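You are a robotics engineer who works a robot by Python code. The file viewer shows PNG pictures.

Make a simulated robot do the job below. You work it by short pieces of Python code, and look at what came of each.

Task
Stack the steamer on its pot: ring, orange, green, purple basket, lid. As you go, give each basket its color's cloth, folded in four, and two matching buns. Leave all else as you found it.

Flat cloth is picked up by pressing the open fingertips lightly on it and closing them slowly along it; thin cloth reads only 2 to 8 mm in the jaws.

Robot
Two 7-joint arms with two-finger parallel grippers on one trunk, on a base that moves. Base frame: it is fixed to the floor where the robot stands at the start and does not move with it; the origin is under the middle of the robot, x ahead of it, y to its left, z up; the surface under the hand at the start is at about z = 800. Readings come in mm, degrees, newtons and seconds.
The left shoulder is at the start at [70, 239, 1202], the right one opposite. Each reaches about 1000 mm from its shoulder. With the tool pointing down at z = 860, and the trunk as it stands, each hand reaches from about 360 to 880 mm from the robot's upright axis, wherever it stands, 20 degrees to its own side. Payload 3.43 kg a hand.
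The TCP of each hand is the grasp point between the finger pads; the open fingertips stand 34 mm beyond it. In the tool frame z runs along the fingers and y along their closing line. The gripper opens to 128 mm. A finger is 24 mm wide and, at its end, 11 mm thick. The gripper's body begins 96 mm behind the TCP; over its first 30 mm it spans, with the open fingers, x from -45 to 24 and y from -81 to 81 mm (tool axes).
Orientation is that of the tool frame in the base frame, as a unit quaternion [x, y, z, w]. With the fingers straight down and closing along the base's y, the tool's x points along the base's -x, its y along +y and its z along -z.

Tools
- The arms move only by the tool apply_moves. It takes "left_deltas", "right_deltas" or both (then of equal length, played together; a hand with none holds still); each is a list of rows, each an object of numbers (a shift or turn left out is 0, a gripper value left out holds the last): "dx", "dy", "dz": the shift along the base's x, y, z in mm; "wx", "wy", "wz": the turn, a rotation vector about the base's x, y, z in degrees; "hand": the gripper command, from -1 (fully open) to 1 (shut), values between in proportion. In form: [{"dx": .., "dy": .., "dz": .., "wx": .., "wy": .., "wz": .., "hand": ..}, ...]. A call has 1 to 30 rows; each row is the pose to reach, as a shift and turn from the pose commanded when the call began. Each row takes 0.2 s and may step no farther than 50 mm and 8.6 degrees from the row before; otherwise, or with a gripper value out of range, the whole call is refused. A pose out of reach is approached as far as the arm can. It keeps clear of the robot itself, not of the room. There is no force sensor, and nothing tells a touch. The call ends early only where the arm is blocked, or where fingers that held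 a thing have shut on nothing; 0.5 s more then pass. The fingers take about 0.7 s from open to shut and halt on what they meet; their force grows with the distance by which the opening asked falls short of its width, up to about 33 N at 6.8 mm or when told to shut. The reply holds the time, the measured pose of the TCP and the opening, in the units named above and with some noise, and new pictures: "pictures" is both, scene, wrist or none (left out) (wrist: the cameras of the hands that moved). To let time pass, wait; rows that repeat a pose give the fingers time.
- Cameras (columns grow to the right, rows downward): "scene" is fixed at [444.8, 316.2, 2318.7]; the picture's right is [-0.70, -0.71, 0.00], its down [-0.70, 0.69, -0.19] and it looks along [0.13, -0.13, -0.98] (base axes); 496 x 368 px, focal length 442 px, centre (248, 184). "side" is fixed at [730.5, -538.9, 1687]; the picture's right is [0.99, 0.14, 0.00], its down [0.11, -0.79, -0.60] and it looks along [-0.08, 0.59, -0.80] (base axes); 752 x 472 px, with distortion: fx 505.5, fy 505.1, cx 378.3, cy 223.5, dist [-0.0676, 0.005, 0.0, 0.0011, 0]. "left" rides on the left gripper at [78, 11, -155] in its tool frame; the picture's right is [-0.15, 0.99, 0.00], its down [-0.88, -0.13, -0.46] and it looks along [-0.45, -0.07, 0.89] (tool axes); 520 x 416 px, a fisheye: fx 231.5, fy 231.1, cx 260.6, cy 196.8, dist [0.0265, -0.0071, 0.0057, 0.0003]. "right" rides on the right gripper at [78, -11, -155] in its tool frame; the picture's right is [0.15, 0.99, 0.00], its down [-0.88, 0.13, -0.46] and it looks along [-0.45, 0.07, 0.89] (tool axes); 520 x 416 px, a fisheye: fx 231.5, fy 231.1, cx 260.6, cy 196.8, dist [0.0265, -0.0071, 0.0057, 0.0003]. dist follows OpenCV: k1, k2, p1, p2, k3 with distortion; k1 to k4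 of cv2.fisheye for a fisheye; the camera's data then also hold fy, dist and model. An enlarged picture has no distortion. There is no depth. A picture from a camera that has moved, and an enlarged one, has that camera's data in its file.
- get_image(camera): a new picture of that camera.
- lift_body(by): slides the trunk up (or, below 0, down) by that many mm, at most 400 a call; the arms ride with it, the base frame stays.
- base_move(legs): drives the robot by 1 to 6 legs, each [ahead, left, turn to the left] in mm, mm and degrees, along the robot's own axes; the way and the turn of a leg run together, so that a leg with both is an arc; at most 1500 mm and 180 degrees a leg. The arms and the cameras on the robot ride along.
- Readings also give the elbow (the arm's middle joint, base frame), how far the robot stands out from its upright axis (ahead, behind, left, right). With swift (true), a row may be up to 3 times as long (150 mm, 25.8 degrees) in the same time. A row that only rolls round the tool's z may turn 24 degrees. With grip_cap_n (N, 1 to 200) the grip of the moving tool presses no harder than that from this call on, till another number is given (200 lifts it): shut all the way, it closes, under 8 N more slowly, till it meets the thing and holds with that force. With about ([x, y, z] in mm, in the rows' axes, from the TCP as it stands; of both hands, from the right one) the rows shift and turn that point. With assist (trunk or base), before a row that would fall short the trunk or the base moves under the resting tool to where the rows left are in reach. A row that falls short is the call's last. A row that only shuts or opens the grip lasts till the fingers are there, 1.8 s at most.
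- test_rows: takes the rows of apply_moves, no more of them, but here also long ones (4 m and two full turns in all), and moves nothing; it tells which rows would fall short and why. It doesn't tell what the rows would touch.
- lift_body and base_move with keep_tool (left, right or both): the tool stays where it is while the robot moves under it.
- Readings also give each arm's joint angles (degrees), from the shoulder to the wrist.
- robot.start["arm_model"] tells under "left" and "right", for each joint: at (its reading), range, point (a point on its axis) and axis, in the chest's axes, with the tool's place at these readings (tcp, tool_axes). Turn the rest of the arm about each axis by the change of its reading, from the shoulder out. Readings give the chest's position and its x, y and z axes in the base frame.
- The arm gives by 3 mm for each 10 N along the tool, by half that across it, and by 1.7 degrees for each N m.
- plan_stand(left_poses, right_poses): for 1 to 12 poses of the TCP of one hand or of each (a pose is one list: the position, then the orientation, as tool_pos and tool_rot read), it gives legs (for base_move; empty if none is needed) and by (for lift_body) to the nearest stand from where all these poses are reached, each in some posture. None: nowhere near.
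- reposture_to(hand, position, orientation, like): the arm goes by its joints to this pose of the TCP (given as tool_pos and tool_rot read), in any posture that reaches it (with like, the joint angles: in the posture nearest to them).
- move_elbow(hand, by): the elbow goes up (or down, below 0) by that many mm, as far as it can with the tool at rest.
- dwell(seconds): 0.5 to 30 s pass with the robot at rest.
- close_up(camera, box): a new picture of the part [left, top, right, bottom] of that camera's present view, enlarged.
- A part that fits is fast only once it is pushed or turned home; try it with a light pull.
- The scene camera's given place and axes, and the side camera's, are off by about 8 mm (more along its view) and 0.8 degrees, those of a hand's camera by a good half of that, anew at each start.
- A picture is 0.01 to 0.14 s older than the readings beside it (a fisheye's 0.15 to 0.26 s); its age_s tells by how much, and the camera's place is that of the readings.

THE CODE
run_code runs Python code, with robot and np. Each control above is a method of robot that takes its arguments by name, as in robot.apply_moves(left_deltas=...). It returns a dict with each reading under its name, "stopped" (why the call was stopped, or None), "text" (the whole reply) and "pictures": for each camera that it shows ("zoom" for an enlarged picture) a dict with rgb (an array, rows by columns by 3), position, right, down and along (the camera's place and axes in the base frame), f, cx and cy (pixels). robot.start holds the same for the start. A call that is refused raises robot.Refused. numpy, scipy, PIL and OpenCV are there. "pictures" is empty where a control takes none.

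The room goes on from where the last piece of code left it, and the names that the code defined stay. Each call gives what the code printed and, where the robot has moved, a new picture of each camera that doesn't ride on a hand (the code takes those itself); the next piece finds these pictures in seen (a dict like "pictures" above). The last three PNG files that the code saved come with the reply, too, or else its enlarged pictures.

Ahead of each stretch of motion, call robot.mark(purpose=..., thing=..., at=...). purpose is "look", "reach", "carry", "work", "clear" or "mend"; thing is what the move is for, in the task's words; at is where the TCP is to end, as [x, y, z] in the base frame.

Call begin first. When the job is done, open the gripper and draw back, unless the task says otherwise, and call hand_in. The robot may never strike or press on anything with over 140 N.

Request:
begin()

```text
The code runs in /workdir/runs/start0.
t: 0.0
left_tool_pos: [449.5, 266.6, 1147.7]
left_tool_rot: [-0.001, 1.0, -0.001, -0.002]
left_gripper_width: 128.1
left_joint angles: [118.1, 55.0, -92.5, 125.1, -65.0, 97.3, -108.5]
left_elbow: [311.0, 572.0, 1329.0]
right_tool_pos: [493.9, -167.4, 1157.8]
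right_tool_rot: [-0.001, 1.0, -0.001, -0.002]
right_gripper_width: 128.1
right_joint angles: [112.4, 39.5, -86.8, 115.9, -66.7, 97.9, -101.6]
right_elbow: [394.0, -487.0, 1337.0]
trunk travel left (down, up): [-682.0, 258.0]
robot x, y, heading: [-0.6, -0.2, 0.1]
stands out: [540.0, 300.0, 640.0, 560.0]
chest position: [4.4, 0.5, 1201.6]
chest axes: [[1.0, 0.0, -0.0037], [0.0, 1.0, -0.0004], [0.0037, 0.0004, 1.0]]
at 0 s; pictures: scene, side
```

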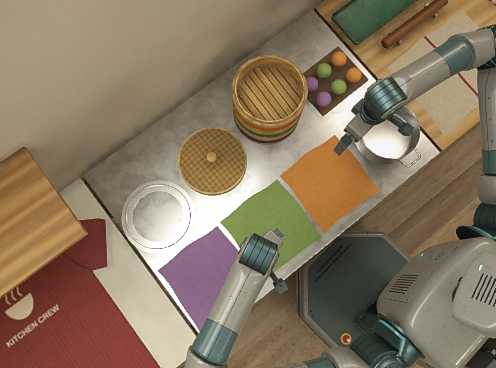

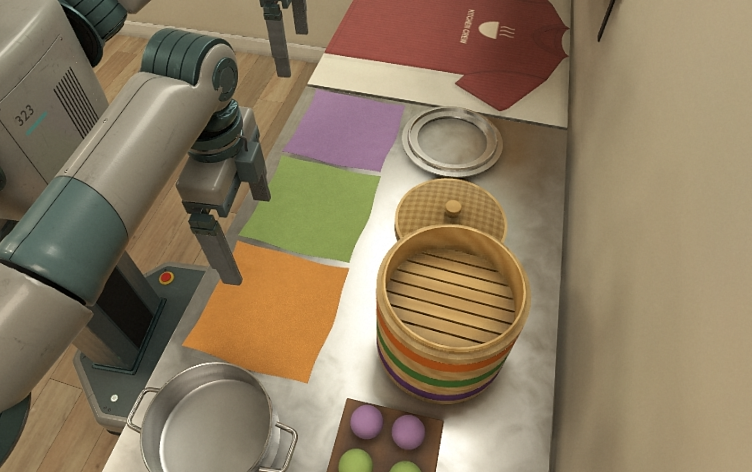

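```python
import numpy as np, cv2
from PIL import Image
print(robot.start.keys())
for k,v in robot.start['pictures'].items():
    print(k,{a:b for a,b in v.items() if a!='rgb'})
print(robot.start['arm_model'])
def save(p,name,s=1):
    im=Image.fromarray(p['rgb'].astype(np.uint8))
    if s!=1: im=im.resize((int(im.width*s),int(im.height*s)),Image.LANCZOS)
    im.save(name)
r=robot.close_up(camera='scene',box=[100,20,440,340]); z1=r['pictures']['zoom']; save(z1,'a.png'); print({a:b for a,b in z1.items() if a!='rgb'},z1['rgb'].shape)
L=robot.get_image(camera='left')['pictures']['left']; save(L,'l.png',2)
R=robot.get_image(camera='right')['pictures']['right']; save(R,'r.png',2)
print({a:b for a,b in L.items() if a!='rgb'})
```

```text
dict_keys(['stopped', 'text', 't', 'left_tool_pos', 'left_tool_rot', 'left_gripper_width', 'left_joint angles', 'left_elbow', 'right_tool_pos', 'right_tool_rot', 'right_gripper_width', 'right_joint angles', 'right_elbow', 'trunk travel left (down, up)', 'robot x, y, heading', 'stands out', 'chest position', 'chest axes', 'pictures', 'arm_model'])
scene {'position': array([ 444.8,  316.2, 2318.7]), 'right': array([-0.6998, -0.7144,  0.    ]), 'down': array([-0.7016,  0.6873, -0.1881]), 'along': array([ 0.1344, -0.1316, -0.9822]), 'f': 441.8, 'cx': 248.0, 'cy': 184.0, 'age_s': 0.038}
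right {'position': array([ 416.3, -178.7, 1313. ]), 'right': array([-0.149 ,  0.9889, -0.0026]), 'down': array([0.8813, 0.1341, 0.453 ]), 'along': array([ 0.4483,  0.0652, -0.8915]), 'f': 231.5, 'cx': 260.6, 'cy': 196.8, 'fy': 231.1, 'dist': array([ 0.0265, -0.0071,  0.0057,  0.0003]), 'model': 'fisheye', 'age_s': 0.196}
left {'position': array([ 373. ,  278. , 1303.5]), 'right': array([ 0.1453,  0.9894, -0.002 ]), 'down': array([ 0.8816, -0.1286,  0.4539]), 'along': array([ 0.4489, -0.0676, -0.891 ]), 'f': 231.5, 'cx': 260.6, 'cy': 196.8, 'fy': 231.1, 'dist': array([ 0.0265, -0.0071,  0.0057,  0.0003]), 'model': 'fisheye', 'age_s': 0.231}
side {'position': array([ 730.5, -538.9, 1687. ]), 'right': array([0.9902, 0.1395, 0.    ]), 'down': array([ 0.1116, -0.792 , -0.6003]), 'along': array([-0.0838,  0.5944, -0.7998]), 'f': 505.5, 'cx': 378.3, 'cy': 223.5, 'fy': 505.1, 'dist': array([-0.0676,  0.005 ,  0.    ,  0.0011,  0.    ]), 'model': 'radial', 'age_s': 0.098}
{'left': {'at': [118.1, 54.97, -92.54, 125.1, -64.97, 97.3, -108.54], 'range': [[-66.0, 170.0], [-23.0, 147.0], [-147.0, 147.0], [2.0, 144.0], [-164.0, 164.0], [-115.0, 115.0], [-172.0, 172.0]], 'point': [[65.6, 162.8, 0.7], [65.6, 238.9, 0.7], [130.5, 344.2, 35.7], [306.3, 571.0, 128.8], [367.7, 480.8, 156.5], [440.0, 265.7, 186.0], [440.3, 265.7, 131.0]], 'axis': [[0.0, -1.0, -0.0004], [-0.4743, -0.0004, 0.8804], [-0.5053, -0.8188, -0.2726], [0.4418, 0.0259, -0.8967], [-0.316, 0.94, -0.1286], [0.9477, 0.3191, 0.0043], [-0.0046, 0.0001, 1.0]], 'slides': [False, False, False, False, False, False, False], 'tcp': [441.1, 265.6, -50.0], 'tool_axes': [[-1.0, -0.0012, -0.0046], [-0.0012, 1.0, -0.0001], [0.0046, -0.0001, -1.0]]}, 'right': {'at': [112.37, 39.47, -86.78, 115.9, -66.72, 97.92, -101.61], 'range': [[-66.0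, 170.0], [-23.0, 147.0], [-147.0, 147.0], [2.0, 144.0], [-164.0, 164.0], [-115.0, 115.0], [-172.0, 172.0]], 'point': [[65.6, -163.8, 0.5], [65.6, -239.9, 0.5], [157.2, -321.7, 38.6], [389.4, -487.2, 137.0], [439.5, -390.3, 164.7], [484.5, -168.0, 196.0], [484.7, -168.1, 141.0]], 'axis': [[0.0, -1.0, -0.0004], [0.3839, 0.0004, -0.9234], [0.7128, -0.6358, 0.2961], [-0.4163, -0.0438, 0.9082], [0.1964, 0.9709, 0.1368], [-0.98, 0.1988, -0.0044], [0.0042, -0.0018, -1.0]], 'slides': [False, False, False, False, False, False, False], 'tcp': [485.5, -168.4, -40.0], 'tool_axes': [[-1.0, -0.0024, -0.0042], [-0.0024, 1.0, -0.0018], [0.0042, -0.0018, -1.0]]}}
{'position': array([ 444.8,  316.2, 2318.7]), 'right': array([-0.6998, -0.7144,  0.    ]), 'down': array([-0.7016,  0.6873, -0.1881]), 'along': array([ 0.1344, -0.1316, -0.9822]), 'f': 508.1, 'cx': 222.7, 'cy': 188.6, 'age_s': 0.038} (368, 496, 3)
{'position': array([ 373. ,  278. , 1303.5]), 'right': array([ 0.1453,  0.9894, -0.002 ]), 'down': array([ 0.8816, -0.1286,  0.4539]), 'along': array([ 0.4489, -0.0676, -0.891 ]), 'f': 231.5, 'cx': 260.6, 'cy': 196.8, 'fy': 231.1, 'dist': array([ 0.0265, -0.0071,  0.0057,  0.0003]), 'model': 'fisheye', 'age_s': 0.231}
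at 0 s; pictures: a.png, l.png, r.png
```

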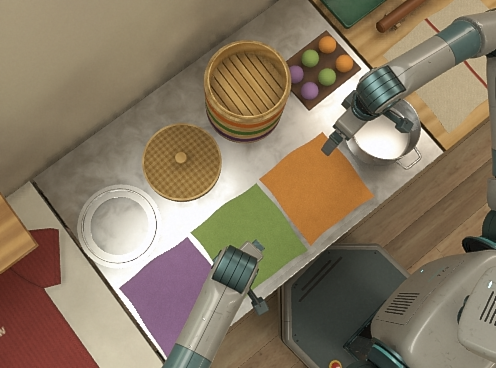

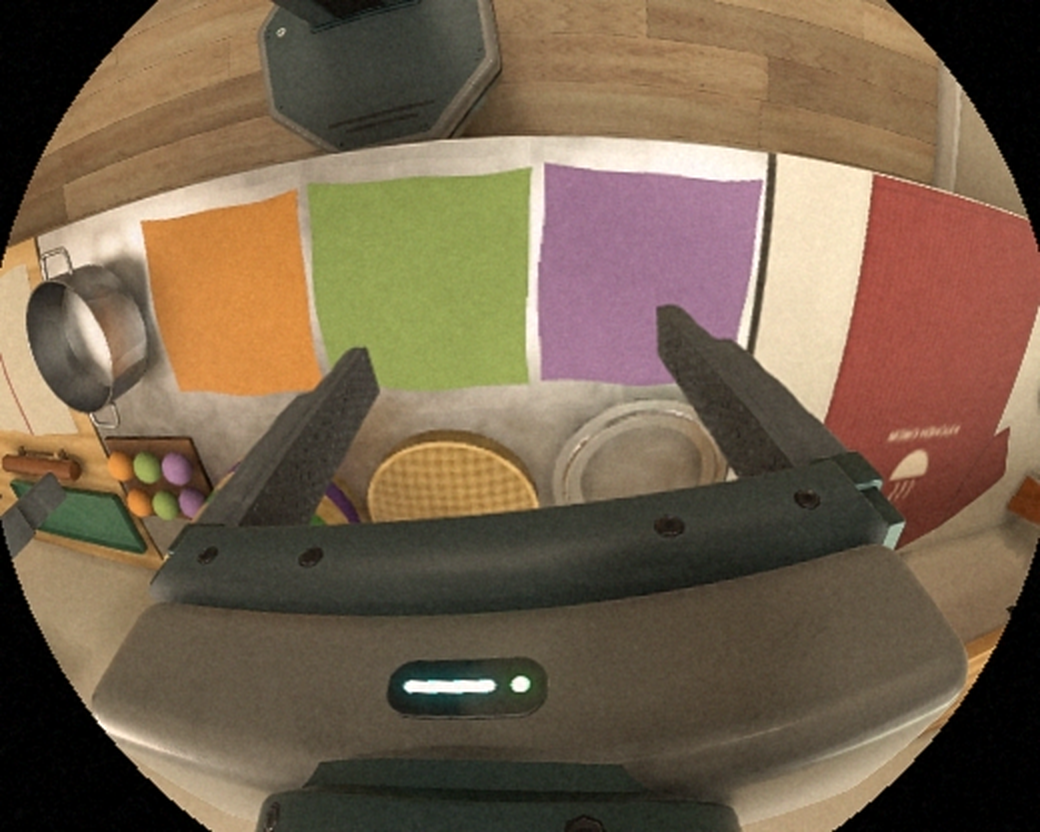

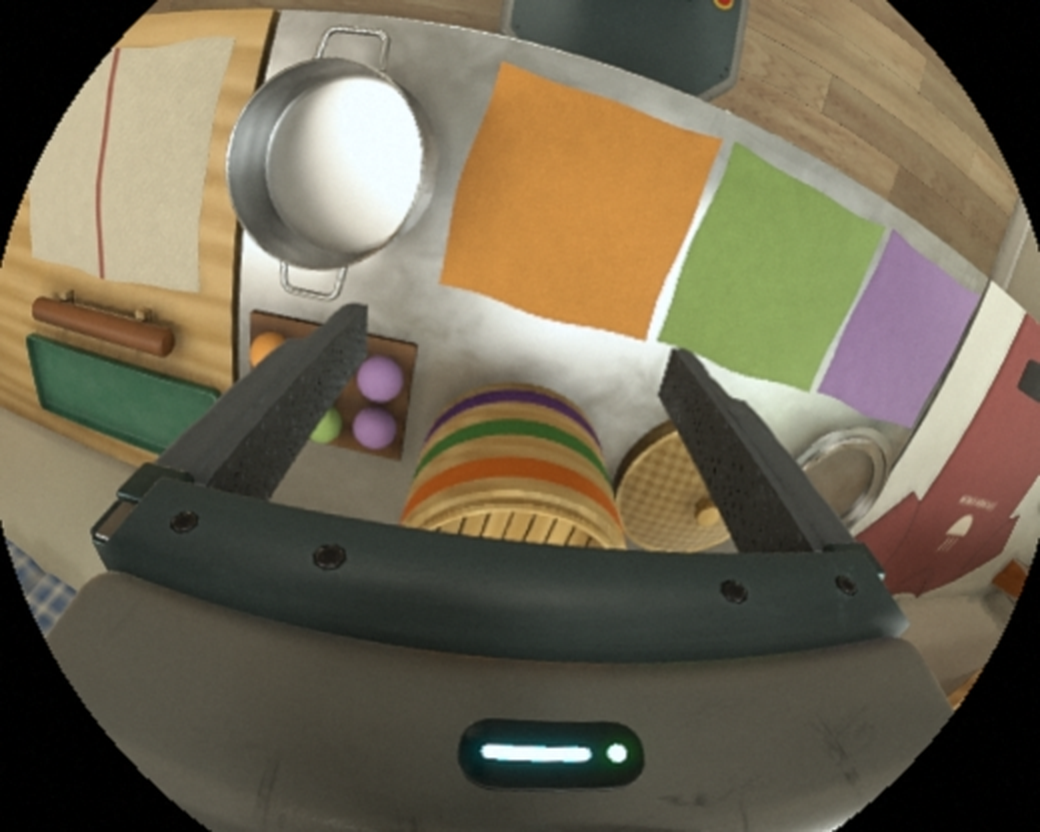

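```python
Z={}
def zoom(cam,box,name,s=2):
    r=robot.close_up(camera=cam,box=box); z=r['pictures']['zoom']; Z[name]=z; save(z,name+'.png',s); return z
z=zoom('side',[385,95,535,189],'ring_s',1.5); print({a:b for a,b in z.items() if a!='rgb'},z['rgb'].shape)
zoom('side',[330,215,610,410],'bask_s',1.5)
zoom('side',[370,160,530,260],'lid_s',1.5)
```

```text
{'position': array([ 730.5, -538.9, 1687. ]), 'right': array([0.9902, 0.1395, 0.    ]), 'down': array([ 0.1116, -0.792 , -0.6003]), 'along': array([-0.0838,  0.5944, -0.7998]), 'f': 2499.4, 'cx': -31.7, 'cy': 642.2, 'age_s': 0.098} (472, 752, 3)
at 0 s; pictures: ring_s.png, bask_s.png, lid_s.png
```

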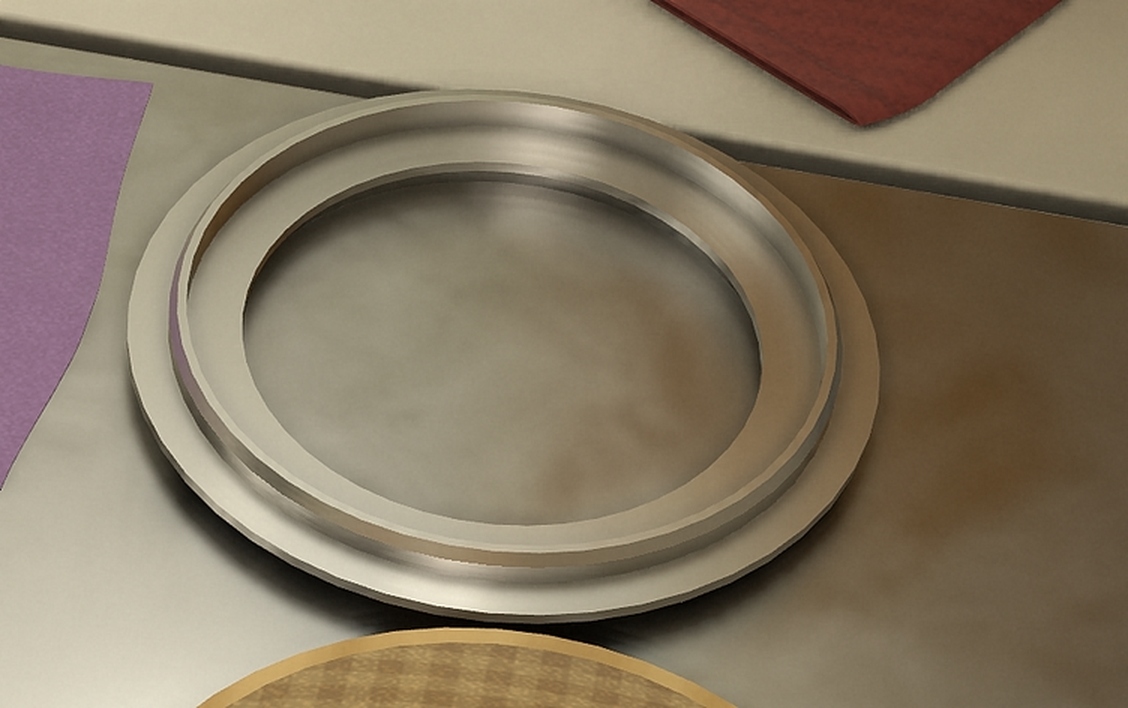

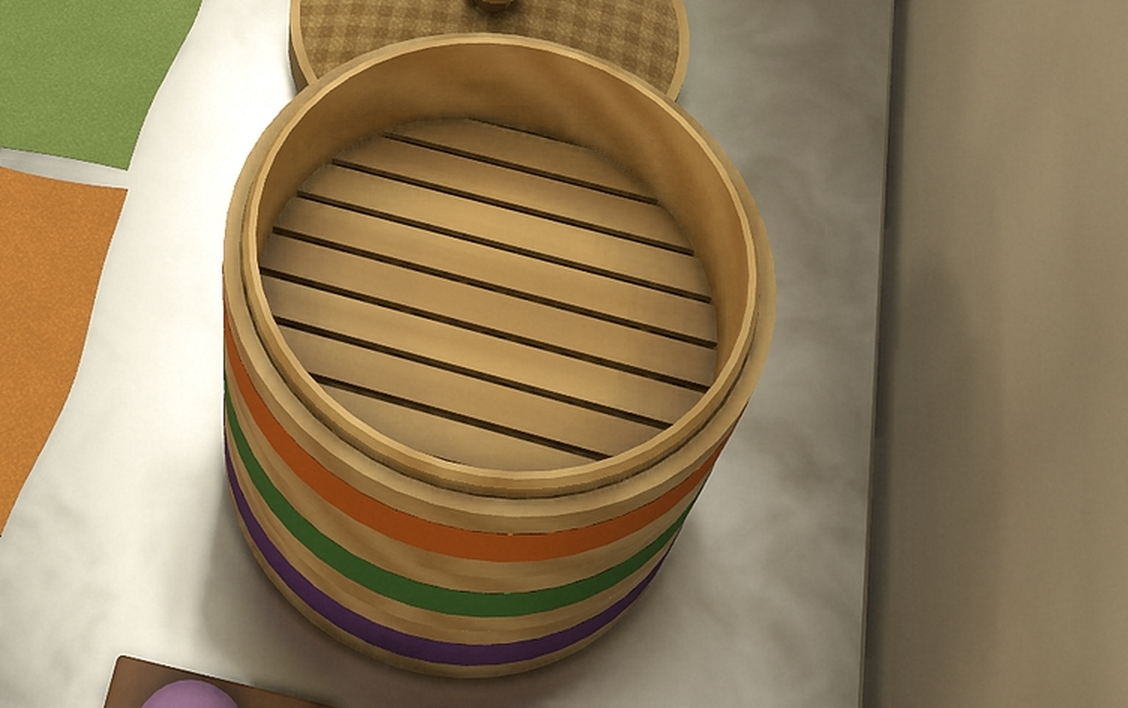

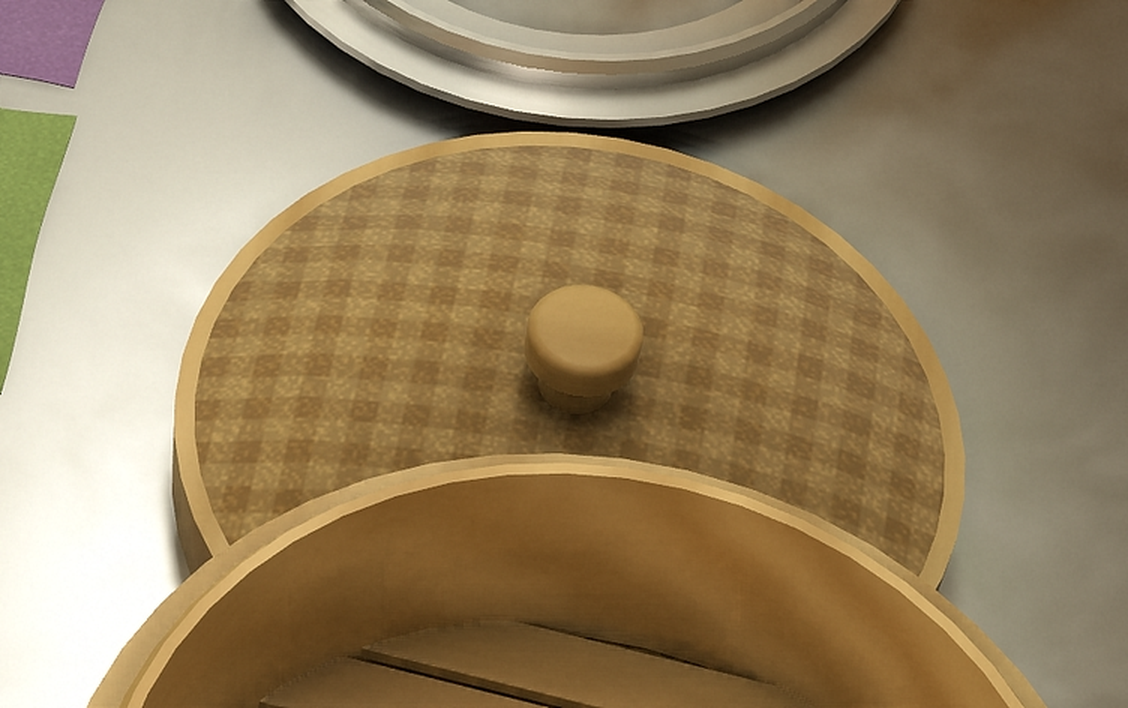

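```python
zoom('scene',[105,170,215,252],'ring_c',2)
zoom('scene',[210,45,370,164],'bask_c',2)
zoom('scene',[335,90,445,172],'pot_c',2)
```

```text
at 0 s; pictures: ring_c.png, bask_c.png, pot_c.png
```

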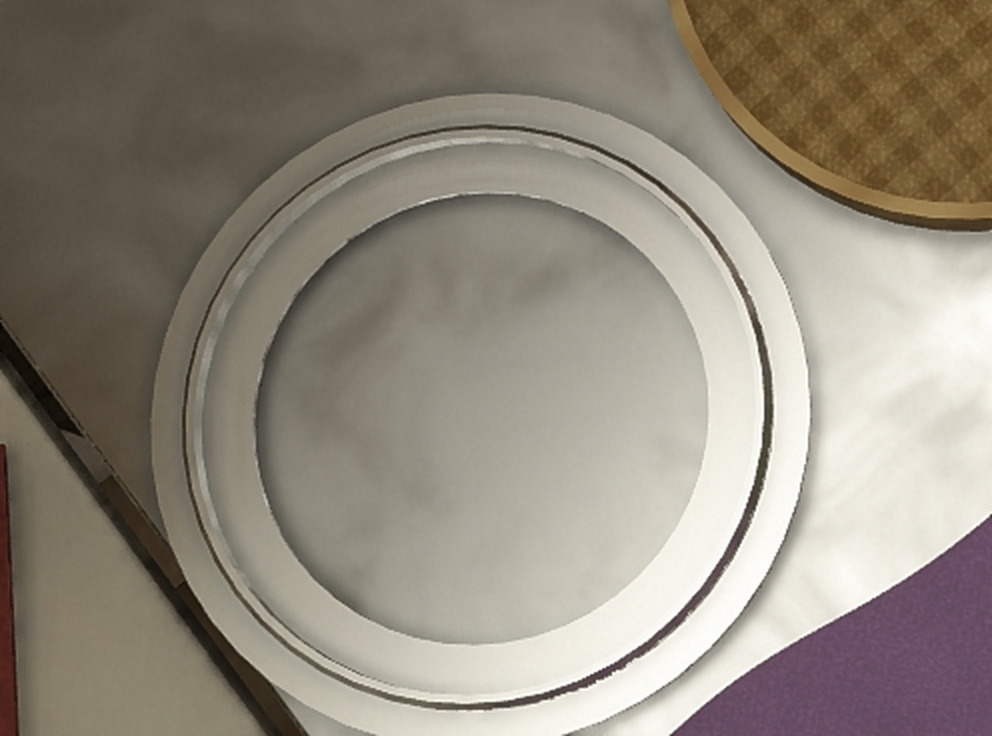

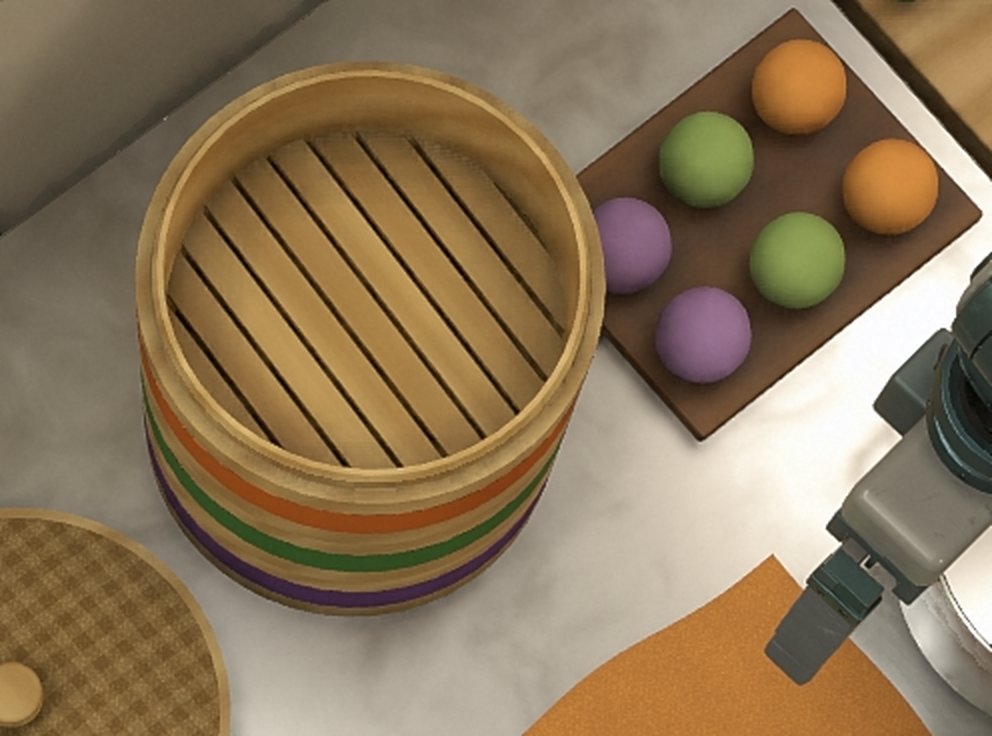

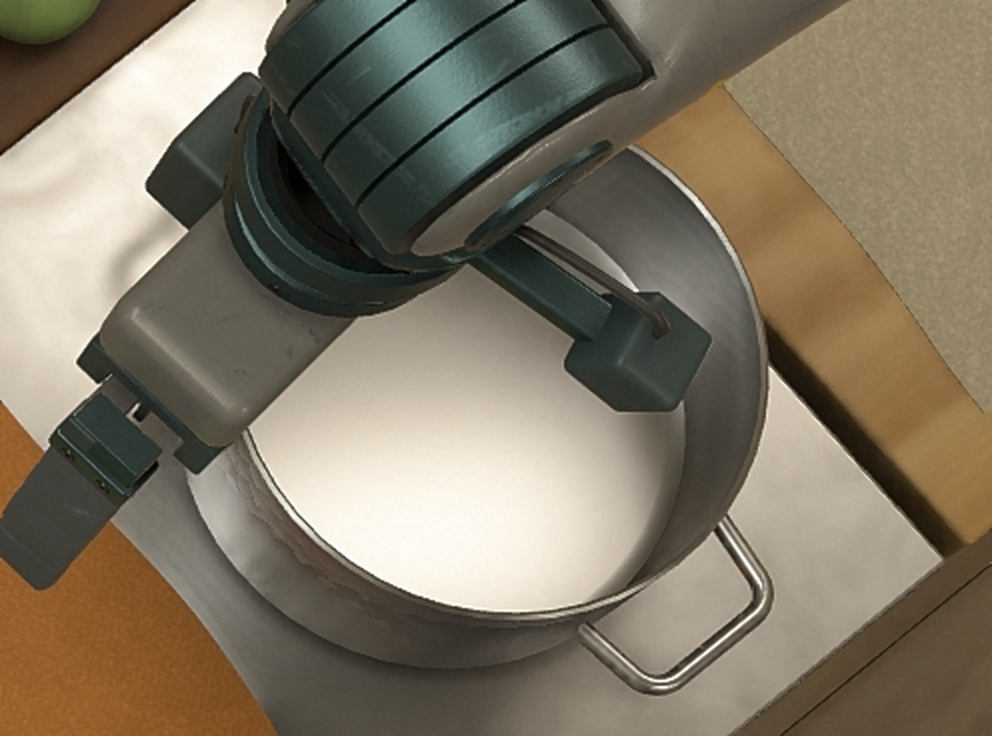

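```python
from scipy.spatial.transform import Rotation as Rot
from scipy.optimize import least_squares
np.set_printoptions(precision=1,suppress=True,linewidth=160)
def camR(p):
    M=np.array([p['right'],p['down'],p['along']],float)
    u,s,vt=np.linalg.svd(M); return u@vt
def proj(p,X):
    X=np.atleast_2d(np.array(X,float)); c=(X-p['position'])@camR(p).T
    fx=p['f']; fy=p.get('fy',fx); m=p.get('model')
    if m=='fisheye':
        r=np.hypot(c[:,0],c[:,1]); th=np.arctan2(r,c[:,2]); k=p['dist']
        td=th*(1+k[0]*th**2+k[1]*th**4+k[2]*th**6+k[3]*th**8); s=td/np.maximum(r,1e-9)
        x=c[:,0]*s;y=c[:,1]*s
    else:
        x=c[:,0]/c[:,2];y=c[:,1]/c[:,2]
        if m=='radial':
            k1,k2,p1,p2,k3=p['dist']; r2=x*x+y*y; q=1+k1*r2+k2*r2**2+k3*r2**3
            x,y=x*q+2*p1*x*y+p2*(r2+2*x*x), y*q+p1*(r2+2*y*y)+2*p2*x*y
    return np.stack([fx*x+p['cx'],fy*y+p['cy']],1)
def ray(p,uv):
    uv=np.atleast_2d(np.array(uv,float)); fx=p['f']; fy=p.get('fy',fx); m=p.get('model')
    x=(uv[:,0]-p['cx'])/fx; y=(uv[:,1]-p['cy'])/fy
    if m=='fisheye':
        td=np.hypot(x,y); th=td.copy(); k=p['dist']
        for i in range(30): th=td/(1+k[0]*th**2+k[1]*th**4+k[2]*th**6+k[3]*th**8)
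        s=np.sin(th)/np.maximum(td,1e-9); c=np.stack([x*s,y*s,np.cos(th)],1)
    else:
        if m=='radial':
            K=np.array([[fx,0,p['cx']],[0,fy,p['cy']],[0,0,1]]); u=cv2.undistortPoints(uv.reshape(-1,1,2),K,np.array(p['dist'])).reshape(-1,2); x,y=u[:,0],u[:,1]
        c=np.stack([x,y,np.ones_like(x)],1)
    d=c@camR(p); return d/np.linalg.norm(d,axis=1,keepdims=True)
def onz(p,uv,z):
    d=ray(p,uv); t=(z-p['position'][2])/d[:,2]; return p['position']+d*t[:,None]
def tri(obs):
    A=np.zeros((3,3));b=np.zeros(3)
    for p,uv in obs:
        d=ray(p,uv)[0]; M=np.eye(3)-np.outer(d,d); A+=M;b+=M@p['position']
    return np.linalg.solve(A,b)
P0=dict(robot.start['pictures']); P0['left']=L; P0['right']=R
S=P0['scene'];D=P0['side']
print('scene',onz(S,[(335,136),(281,177),(325,233),(378,192),(277,180),(221,224),(217,227),(160,271),(157,214),(212,160),(270,110),(385,140)],800))
print('side',onz(D,[(309,382),(349,268),(238,241),(183,345),(348,262),(380,176),(281,155),(381,171),(405,105),(316,90),(283,151)],800))
print('left',onz(L,np.array([(142,221),(297,190),(321,388),(179,391),(308,183),(531,167),(527,383),(544,163),(763,180),(540,379)])/2,800))
print('right',onz(R,np.array([(502,63),(722,141),(646,340),(441,282),(735,143),(886,230),(811,391),(659,341),(892,231),(979,293),(910,427),(818,391)])/2,800))
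```

```text
scene [[ 559.8 -231.7  800. ]
 [ 589.4   12.4  800. ]
 [ 345.8   43.8  800. ]
 [ 315.  -191.3  800. ]
 [ 591.6   30.1  800. ]
 [ 617.5  277.1  800. ]
 [ 619.7  294.   800. ]
 [ 646.9  533.8  800. ]
 [ 797.2  411.1  800. ]
 [ 803.4  143.2  800. ]
 [ 791.6 -134.8  800. ]
 [ 424.7 -348.4  800. ]]
side [[ 564.3 -248.1  800. ]
 [ 593.8   -1.7  800. ]
 [ 345.3   31.6  800. ]
 [ 313.3 -214.4  800. ]
 [ 589.2   12.5  800. ]
 [ 622.   259.9  800. ]
 [ 371.7  295.3  800. ]
 [ 622.1  276.1  800. ]
 [ 652.9  523.1  800. ]
 [ 403.1  552.5  800. ]
 [ 373.1  309.4  800. ]]
left [[ 302.1 -216.8  800. ]
 [ 336.4   28.2  800. ]
 [ 581.4  -14.3  800. ]
 [ 549.6 -258.9  800. ]
 [ 332.3   43.6  800. ]
 [ 366.3  288.3  800. ]
 [ 613.4  248.8  800. ]
 [ 363.8  302.3  800. ]
 [ 398.2  548.8  800. ]
 [ 610.4  265.   800. ]]
right [[ 297.  -218.1  800. ]
 [ 330.8   31.4  800. ]
 [ 580.1   -3.6  800. ]
 [ 547.2 -252.4  800. ]
 [ 328.4   47.5  800. ]
 [ 362.3  298.1  800. ]
 [ 608.8  262.2  800. ]
 [ 578.5   13.   800. ]
 [ 360.2  309.7  800. ]
 [ 386.8  552.4  800. ]
 [ 638.3  515.4  800. ]
 [ 606.8  274.9  800. ]]
at 0 s; pictures: none, as the robot has not moved
```

```python
corn={'o0':(300,-217),'o1':(333,30),'o2':(581,-8),'o3':(548,-255),'g0':(330,45),'g1':(364,293),'g2':(611,256),'g3':(579,9),'p0':(362,306),'p1':(394,551),'p2':(641,516),'p3':(608,270)}
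off={'scene':(11,20),'side':(13,3),'left':(0,0),'right':(0,0)}
CZ={}
def sheet(items,name,cols=4,w=250):
    ims=[]
    for lab,im in items:
        im=np.ascontiguousarray(im); cv2.putText(im,lab,(4,16),cv2.FONT_HERSHEY_SIMPLEX,0.55,(255,0,0),2); ims.append(im)
    h,w=ims[0].shape[:2]
    while len(ims)%cols: ims.append(np.zeros_like(ims[0]))
    Image.fromarray(np.vstack([np.hstack(ims[i:i+cols]) for i in range(0,len(ims),cols)])).save(name)
def zoom_at(cam,pic,X,half):
    u,v=proj(pic,X)[0]; H,W=pic['rgb'].shape[:2]
    hw=half; hh=half*H/W
    u=np.clip(u,hw,W-hw); v=np.clip(v,hh,H-hh)
    return robot.close_up(camera=cam,box=[int(u-hw),int(v-hh),int(u+hw),int(v+hh)])['pictures']['zoom']
def crop(z,uv,r=100):
    im=cv2.copyMakeBorder(z['rgb'].astype(np.uint8),r,r,r,r,cv2.BORDER_CONSTANT); u,v=int(round(uv[0])),int(round(uv[1]))
    u=int(np.clip(u,0,z['rgb'].shape[1]-1));v=int(np.clip(v,0,z['rgb'].shape[0]-1))
    return im[v:v+2*r,u:u+2*r].copy(),(u-r,v-r)
for cam in ['scene','side','left','right']:
    for k,c in corn.items():
        X=np.array([c[0]+off[cam][0],c[1]+off[cam][1],800.])
        z=zoom_at(cam,P0[cam],X,{'scene':42,'side':63,'left':44,'right':44}[cam]); CZ[cam,k]=(z,proj(z,X)[0])
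print({a:b for a,b in CZ['left','o0'][0].items() if a!='rgb'})
def colmask(rgb,c):
    hsv=cv2.cvtColor(cv2.GaussianBlur(rgb.astype(np.uint8),(5,5),1.2),cv2.COLOR_RGB2HSV).astype(int); h,s,v=hsv[...,0],hsv[...,1],hsv[...,2]
    if c=='o': return (h>=8)&(h<=19)&(s>140)&(v>90)
    if c=='g': return (h>=30)&(h<=55)&(s>85)&(v>50)
    if c=='p': return (h>=130)&(h<=172)&(s>40)&(v>50)
cen={'o':np.mean([corn['o%d'%i] for i in range(4)],0),'g':np.mean([corn['g%d'%i] for i in range(4)],0),'p':np.mean([corn['p%d'%i] for i in range(4)],0)}
OBS={}
for cam in ['scene','side','left','right']:
    items=[]
    for k,c in corn.items():
        z,uv=CZ[cam,k]; m=cv2.morphologyEx(colmask(z['rgb'],k[0]).astype(np.uint8),cv2.MORPH_OPEN,np.ones((3,3)))
        n,lab,st,_=cv2.connectedComponentsWithStats(m)
        if n>1:
            i=1+np.argmax(st[1:,4]); vs,us=np.nonzero(lab==i); W=onz(z,np.stack([us+.5,vs+.5],1),800)[:,:2]
            d=np.array(c)-cen[k[0]]; j=np.argmax(W@d); uv=np.array([us[j]+.5,vs[j]+.5]); OBS[cam,k]=(z,uv)
        im,o=crop(z,uv,60); im=cv2.resize(im,None,fx=2,fy=2); cv2.drawMarker(im,(int((uv[0]-o[0])*2),int((uv[1]-o[1])*2)),(255,0,0),cv2.MARKER_CROSS,8,1); items.append((cam+k,im))
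    globals()['it_'+cam]=items
sheet(it_scene+it_side,'s1.png',6); sheet(it_left+it_right,'s2.png',6)
```

```text
{'position': array([ 373. ,  278. , 1303.5]), 'right': array([ 0.1,  1. , -0. ]), 'down': array([ 0.9, -0.1,  0.5]), 'along': array([ 0.4, -0.1, -0.9]), 'f': 502.5, 'cx': 891.2, 'cy': 560.7, 'age_s': 0.231}
at 0 s; pictures: s1.png, s2.png
```

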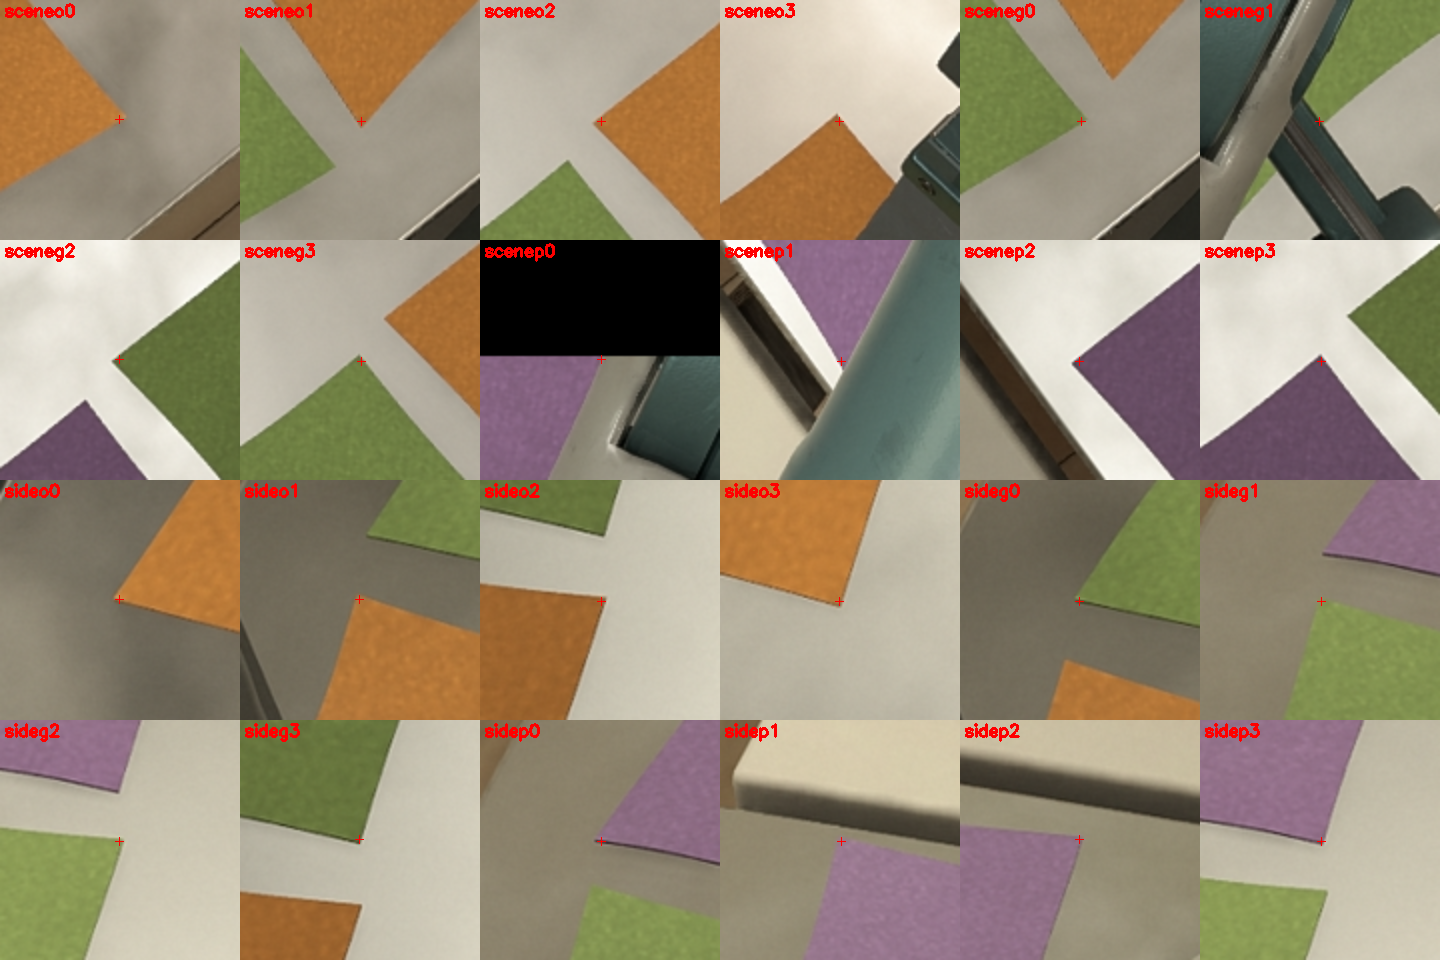

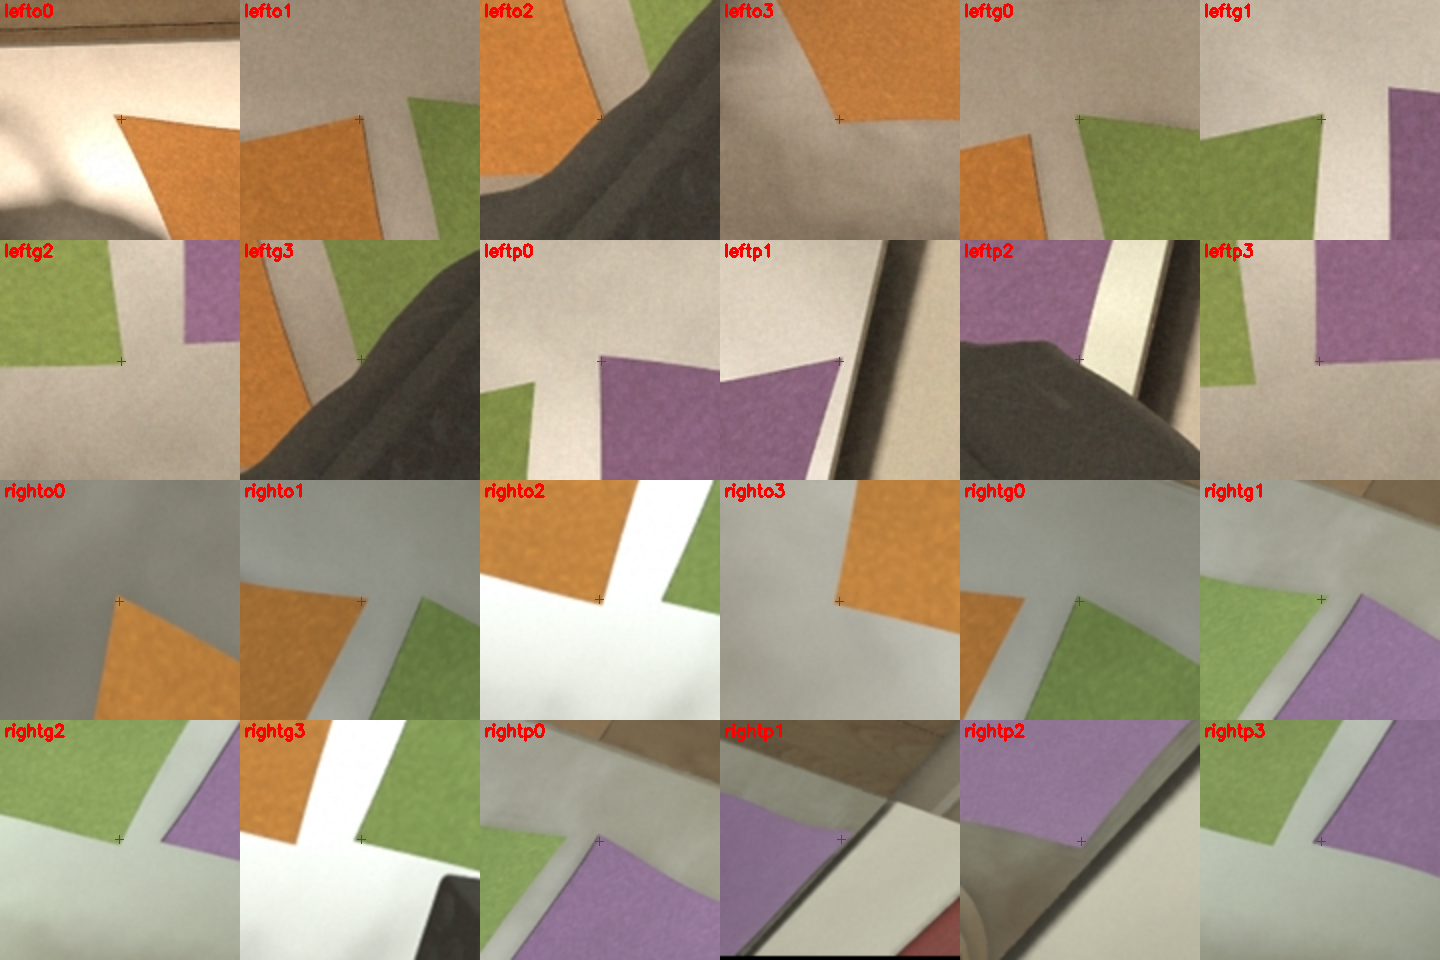

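```python
bad=[('scene','g1'),('scene','p0'),('scene','p1'),('left','o2'),('left','g3'),('left','p2'),('right','p1'),('right','p2')]
def refine(z,uv,c):
    rgb=z['rgb'].astype(float); m=colmask(z['rgb'],c)
    H,W=m.shape; yy,xx=np.mgrid[:H,:W]; near=np.hypot(xx-uv[0],yy-uv[1])<30
    m=cv2.morphologyEx(m.astype(np.uint8),cv2.MORPH_OPEN,np.ones((3,3)))
    cs,_=cv2.findContours(m,cv2.RETR_EXTERNAL,cv2.CHAIN_APPROX_NONE); C=max(cs,key=len)[:,0,:]+0.5
    i=np.argmin(np.linalg.norm(C-uv,axis=1)); C=np.roll(C,-i,0); ls=[]
    for seg in (C[5:25],C[-25:-5]):
        mu=seg.mean(0); d=np.linalg.svd(seg-mu)[2][0]; n=np.array([-d[1],d[0]])
        inside=np.vstack([C[5:25],C[-25:-5]]).mean(0)
        if (inside-mu)@n>0: n=-n
        # subpixel edge by max colour gradient
        ts=np.arange(-4,4.01,.25); pts=[]
        for s in np.linspace(-9,9,7):
            prof=[]
            for t in ts:
                q=[mu+d*(s+e)+n*t-0.5 for e in (-1,0,1)]
                prof.append(np.mean([cv2.getRectSubPix(rgb.astype(np.float32),(1,1),(float(a[0]),float(a[1])))[0,0] for a in q],0))
            prof=np.array(prof); g=np.linalg.norm(np.gradient(prof,axis=0),axis=1)**3; pts.append(mu+d*s+n*(g@ts/g.sum()))
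        pts=np.array(pts); mu=pts.mean(0); d=np.linalg.svd(pts-mu)[2][0]; n=np.array([-d[1],d[0]]); ls.append((n,n@mu))
    return np.linalg.solve(np.array([l[0] for l in ls]),np.array([l[1] for l in ls]))
OB=[]
for (cam,k),(z,uv) in OBS.items():
    if (cam,k) in bad: continue
    u2=refine(z,uv,k[0]); OB.append((cam,k,z,u2)); 
print([(c,k,tuple(np.round(u-OBS[c,k][1],1))) for c,k,z,u in OB if np.linalg.norm(u-OBS[c,k][1])>4])
def pose(r,h): return np.array(r[h+'_tool_pos'],float),Rot.from_quat(r[h+'_tool_rot'])
items=[]
FZ={}
for cam,h,sg in [('side','right',1),('side','right',-1),('side','left',1),('side','left',-1),('scene','right',1),('left','left',1),('left','left',-1),('right','right',1),('right','right',-1)]:
    p,q=pose(robot.start,h); X=p+q.apply([0,sg*69,34]); z=zoom_at(cam,P0[cam],X,{'scene':42,'side':63,'left':44,'right':44}[cam]); FZ[cam,h,sg]=z
    uv=proj(z,X)[0]; im,o=crop(z,uv,100); im=cv2.resize(im,None,fx=2,fy=2,interpolation=cv2.INTER_CUBIC); im=np.clip(im*1.4,0,255).astype(np.uint8)
    for a in (-12,12):
        for b in (64,75):
            w=(proj(z,p+q.apply([a,sg*b,34]))[0]-o)*2; cv2.circle(im,(int(w[0]),int(w[1])),2,(255,0,0),-1)
    print(cam,h,sg,o); items.append((f'{cam} {h} {sg}',im))
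sheet(items,'s1.png',3)
```

```text
[('scene', 'o2', (np.float64(-4.5), np.float64(1.1))), ('scene', 'g2', (np.float64(-3.9), np.float64(1.1))), ('scene', 'p2', (np.float64(-4.0), np.float64(1.1))), ('left', 'o0', (np.float64(-3.9), np.float64(-2.7))), ('left', 'o3', (np.float64(-168.0), np.float64(144.2))), ('right', 'g1', (np.float64(4.3), np.float64(-1.6))), ('right', 'p3', (np.float64(-3.8), np.float64(1.2)))]
side right 1 (281, 140)
side right -1 (280, 137)
side left 1 (281, 108)
side left -1 (284, 143)
scene right 1 (153, 85)
left left 1 (142, 175)
left left -1 (181, 166)
right right 1 (147, 166)
right right -1 (185, 175)
at 0 s; pictures: s1.png
```

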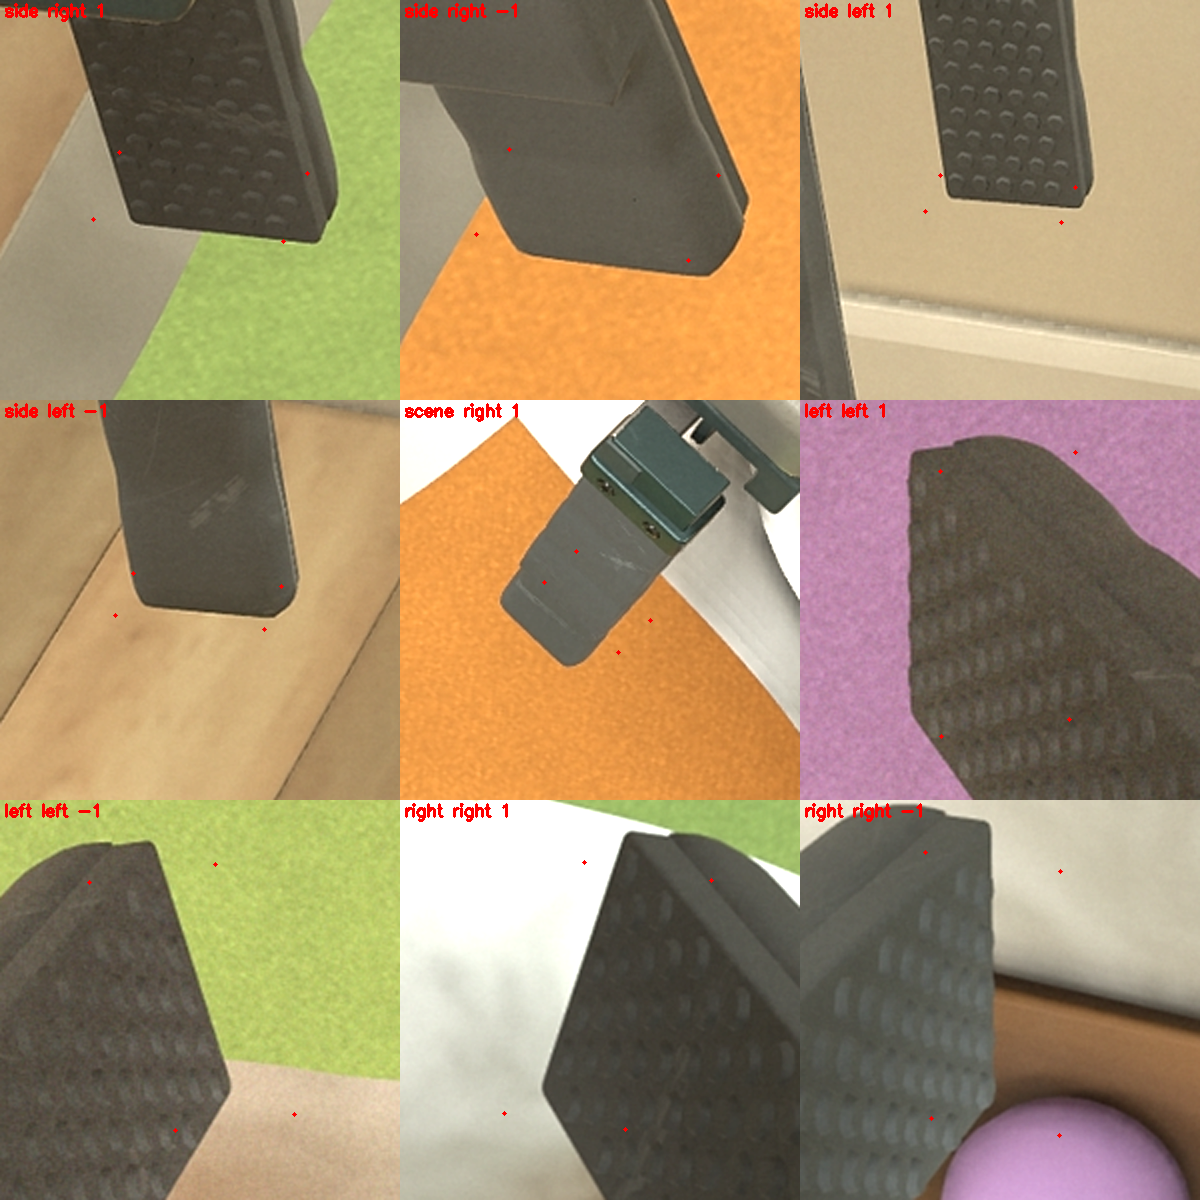

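```python
OB=[o for o in OB if not (o[0]=='left' and o[1]=='o3')]; OB.append(('left','o3',OBS['left','o3'][0],OBS['left','o3'][1]+np.array([-0.5,1.5])))
FO=[]
def addf(cam,h,sg,cell,o,pa,pb,y=64,w=1):
    p,q=pose(robot.start,h)
    for a,pt in ((12,pa),(-12,pb)):
        FO.append((cam,FZ[cam,h,sg],p+q.apply([a,sg*y,34]),(np.array(pt)-cell)/2+o,w))
addf('side','right',1,(0,0),(281,140),(132,222),(320,243))
addf('side','left',1,(800,0),(281,108),(947,197),(1083,208))
addf('left','left',1,(800,400),(142,175),(911,452),(911,712))
addf('left','left',-1,(0,800),(181,166),(154,841),(231,1087))
addf('right','right',1,(400,800),(147,166),(626,831),(542,1087))
addf('right','right',-1,(800,800),(185,175),(990,822),(996,1090))
addf('scene','right',1,(400,400),(153,85),(570,668),(500,602),y=71,w=0.4)
cams=['scene','side','left','right']
CAL={c:np.zeros(6) for c in cams}
def fix(p,cam,x=None):
    x=CAL[cam] if x is None else x
    M=camR(p); q=dict(p); q['position']=p['position']+x[:3]@M
    M2=Rot.from_rotvec(np.radians(x[3:])).as_matrix()@M
    q['right'],q['down'],q['along']=M2; return q
keys=list(corn)
def resid(x):
    cal={c:x[6*i:6*i+6] for i,c in enumerate(cams)}; z=x[24]; pts={k:np.r_[x[25+2*i:27+2*i],z] for i,k in enumerate(keys)}; r=[]
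    for cam,k,zp,uv in OB:
        f=fix(zp,cam,cal[cam]); d=ray(f,uv)[0]; v=pts[k]-f['position']; r+=list((v-d*(v@d))/0.6)
    for cam,zp,X,uv,w in FO:
        f=fix(zp,cam,cal[cam]); d=ray(f,uv)[0]; v=X-f['position']; r+=list((v-d*(v@d))*w/(0.4 if cam in('left','right') else 1.0))
    for c in cams:
        s=1 if c in('scene','side') else .55
        r+=list(cal[c][:3]/(np.array([5,5,8])*s))+list(cal[c][3:]/(0.5*s))
    r.append((z-801)/10)
    return np.array(r)
x0=np.r_[np.zeros(24),801,np.ravel([corn[k] for k in keys])]
sol=least_squares(resid,x0,loss='soft_l1'); x=sol.x
np.set_printoptions(precision=2)
for i,c in enumerate(cams): CAL[c]=x[6*i:6*i+6]; print(c,CAL[c])
cov=np.linalg.inv(sol.jac.T@sol.jac); print('z',x[24],np.sqrt(cov[24,24]),np.sqrt(np.diag(cov))[25:29])
CP={k:x[25+2*i:27+2*i] for i,k in enumerate(keys)}; print(CP)
rr=resid(x); print(np.linalg.norm(rr[:3*len(OB)].reshape(-1,3),axis=1)*.6); print(np.linalg.norm(rr[3*len(OB):3*len(OB)+3*len(FO)].reshape(-1,3),axis=1))
for c in 'ogp': print([round(float(np.linalg.norm(CP[c+str(i)]-CP[c+str((i+1)%4)])),1) for i in range(4)], np.degrees(np.arctan2(*(CP[c+'3']-CP[c+'0'])[::-1])))
```

```text
scene [ 4.78 -3.67 14.16 -0.13 -0.43 -0.2 ]
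side [-7.07 -2.03  5.64  0.14 -0.12 -0.02]
left [ 2.59  1.54  3.65  0.03 -0.36  0.17]
right [ 0.23  0.51 12.94  0.43 -0.18 -0.15]
z 798.1557167726573 1.3399712826786656 [1.   0.88 0.8  0.61]
{'o0': array([ 306.87, -214.11]), 'o1': array([339.59,  33.35]), 'o2': array([590.02,  -1.9 ]), 'o3': array([ 557.34, -249.81]), 'g0': array([336.99,  46.46]), 'g1': array([369.85, 293.9 ]), 'g2': array([620.  , 258.46]), 'g3': array([587.35,  10.76]), 'p0': array([367.16, 306.8 ]), 'p1': array([399.7 , 554.45]), 'p2': array([649.93, 519.11]), 'p3': array([617.13, 271.3 ])}
[0.18 0.1  0.37 0.1  0.11 0.02 0.05 0.01 0.3  0.26 0.25 0.36 0.23 0.13 0.19 0.6  0.12 0.1  0.11 0.01 0.25 0.18 0.3  0.16 0.17 0.29 0.16 0.08 0.21 0.21 0.08
 0.05 0.29 0.06 0.03 0.2  0.17 0.19 0.27 0.2 ]
[0.73 0.32 0.46 0.38 1.31 1.16 0.75 1.79 1.9  0.78 1.04 2.61 1.17 1.19]
[249.6, 252.9, 250.1, 253.0] -8.112665896709167
[249.6, 252.6, 249.8, 252.9] -8.114815699684051
[249.8, 252.7, 250.0, 252.5] -8.08343234023424
at 0 s; pictures: none, as the robot has not moved
```

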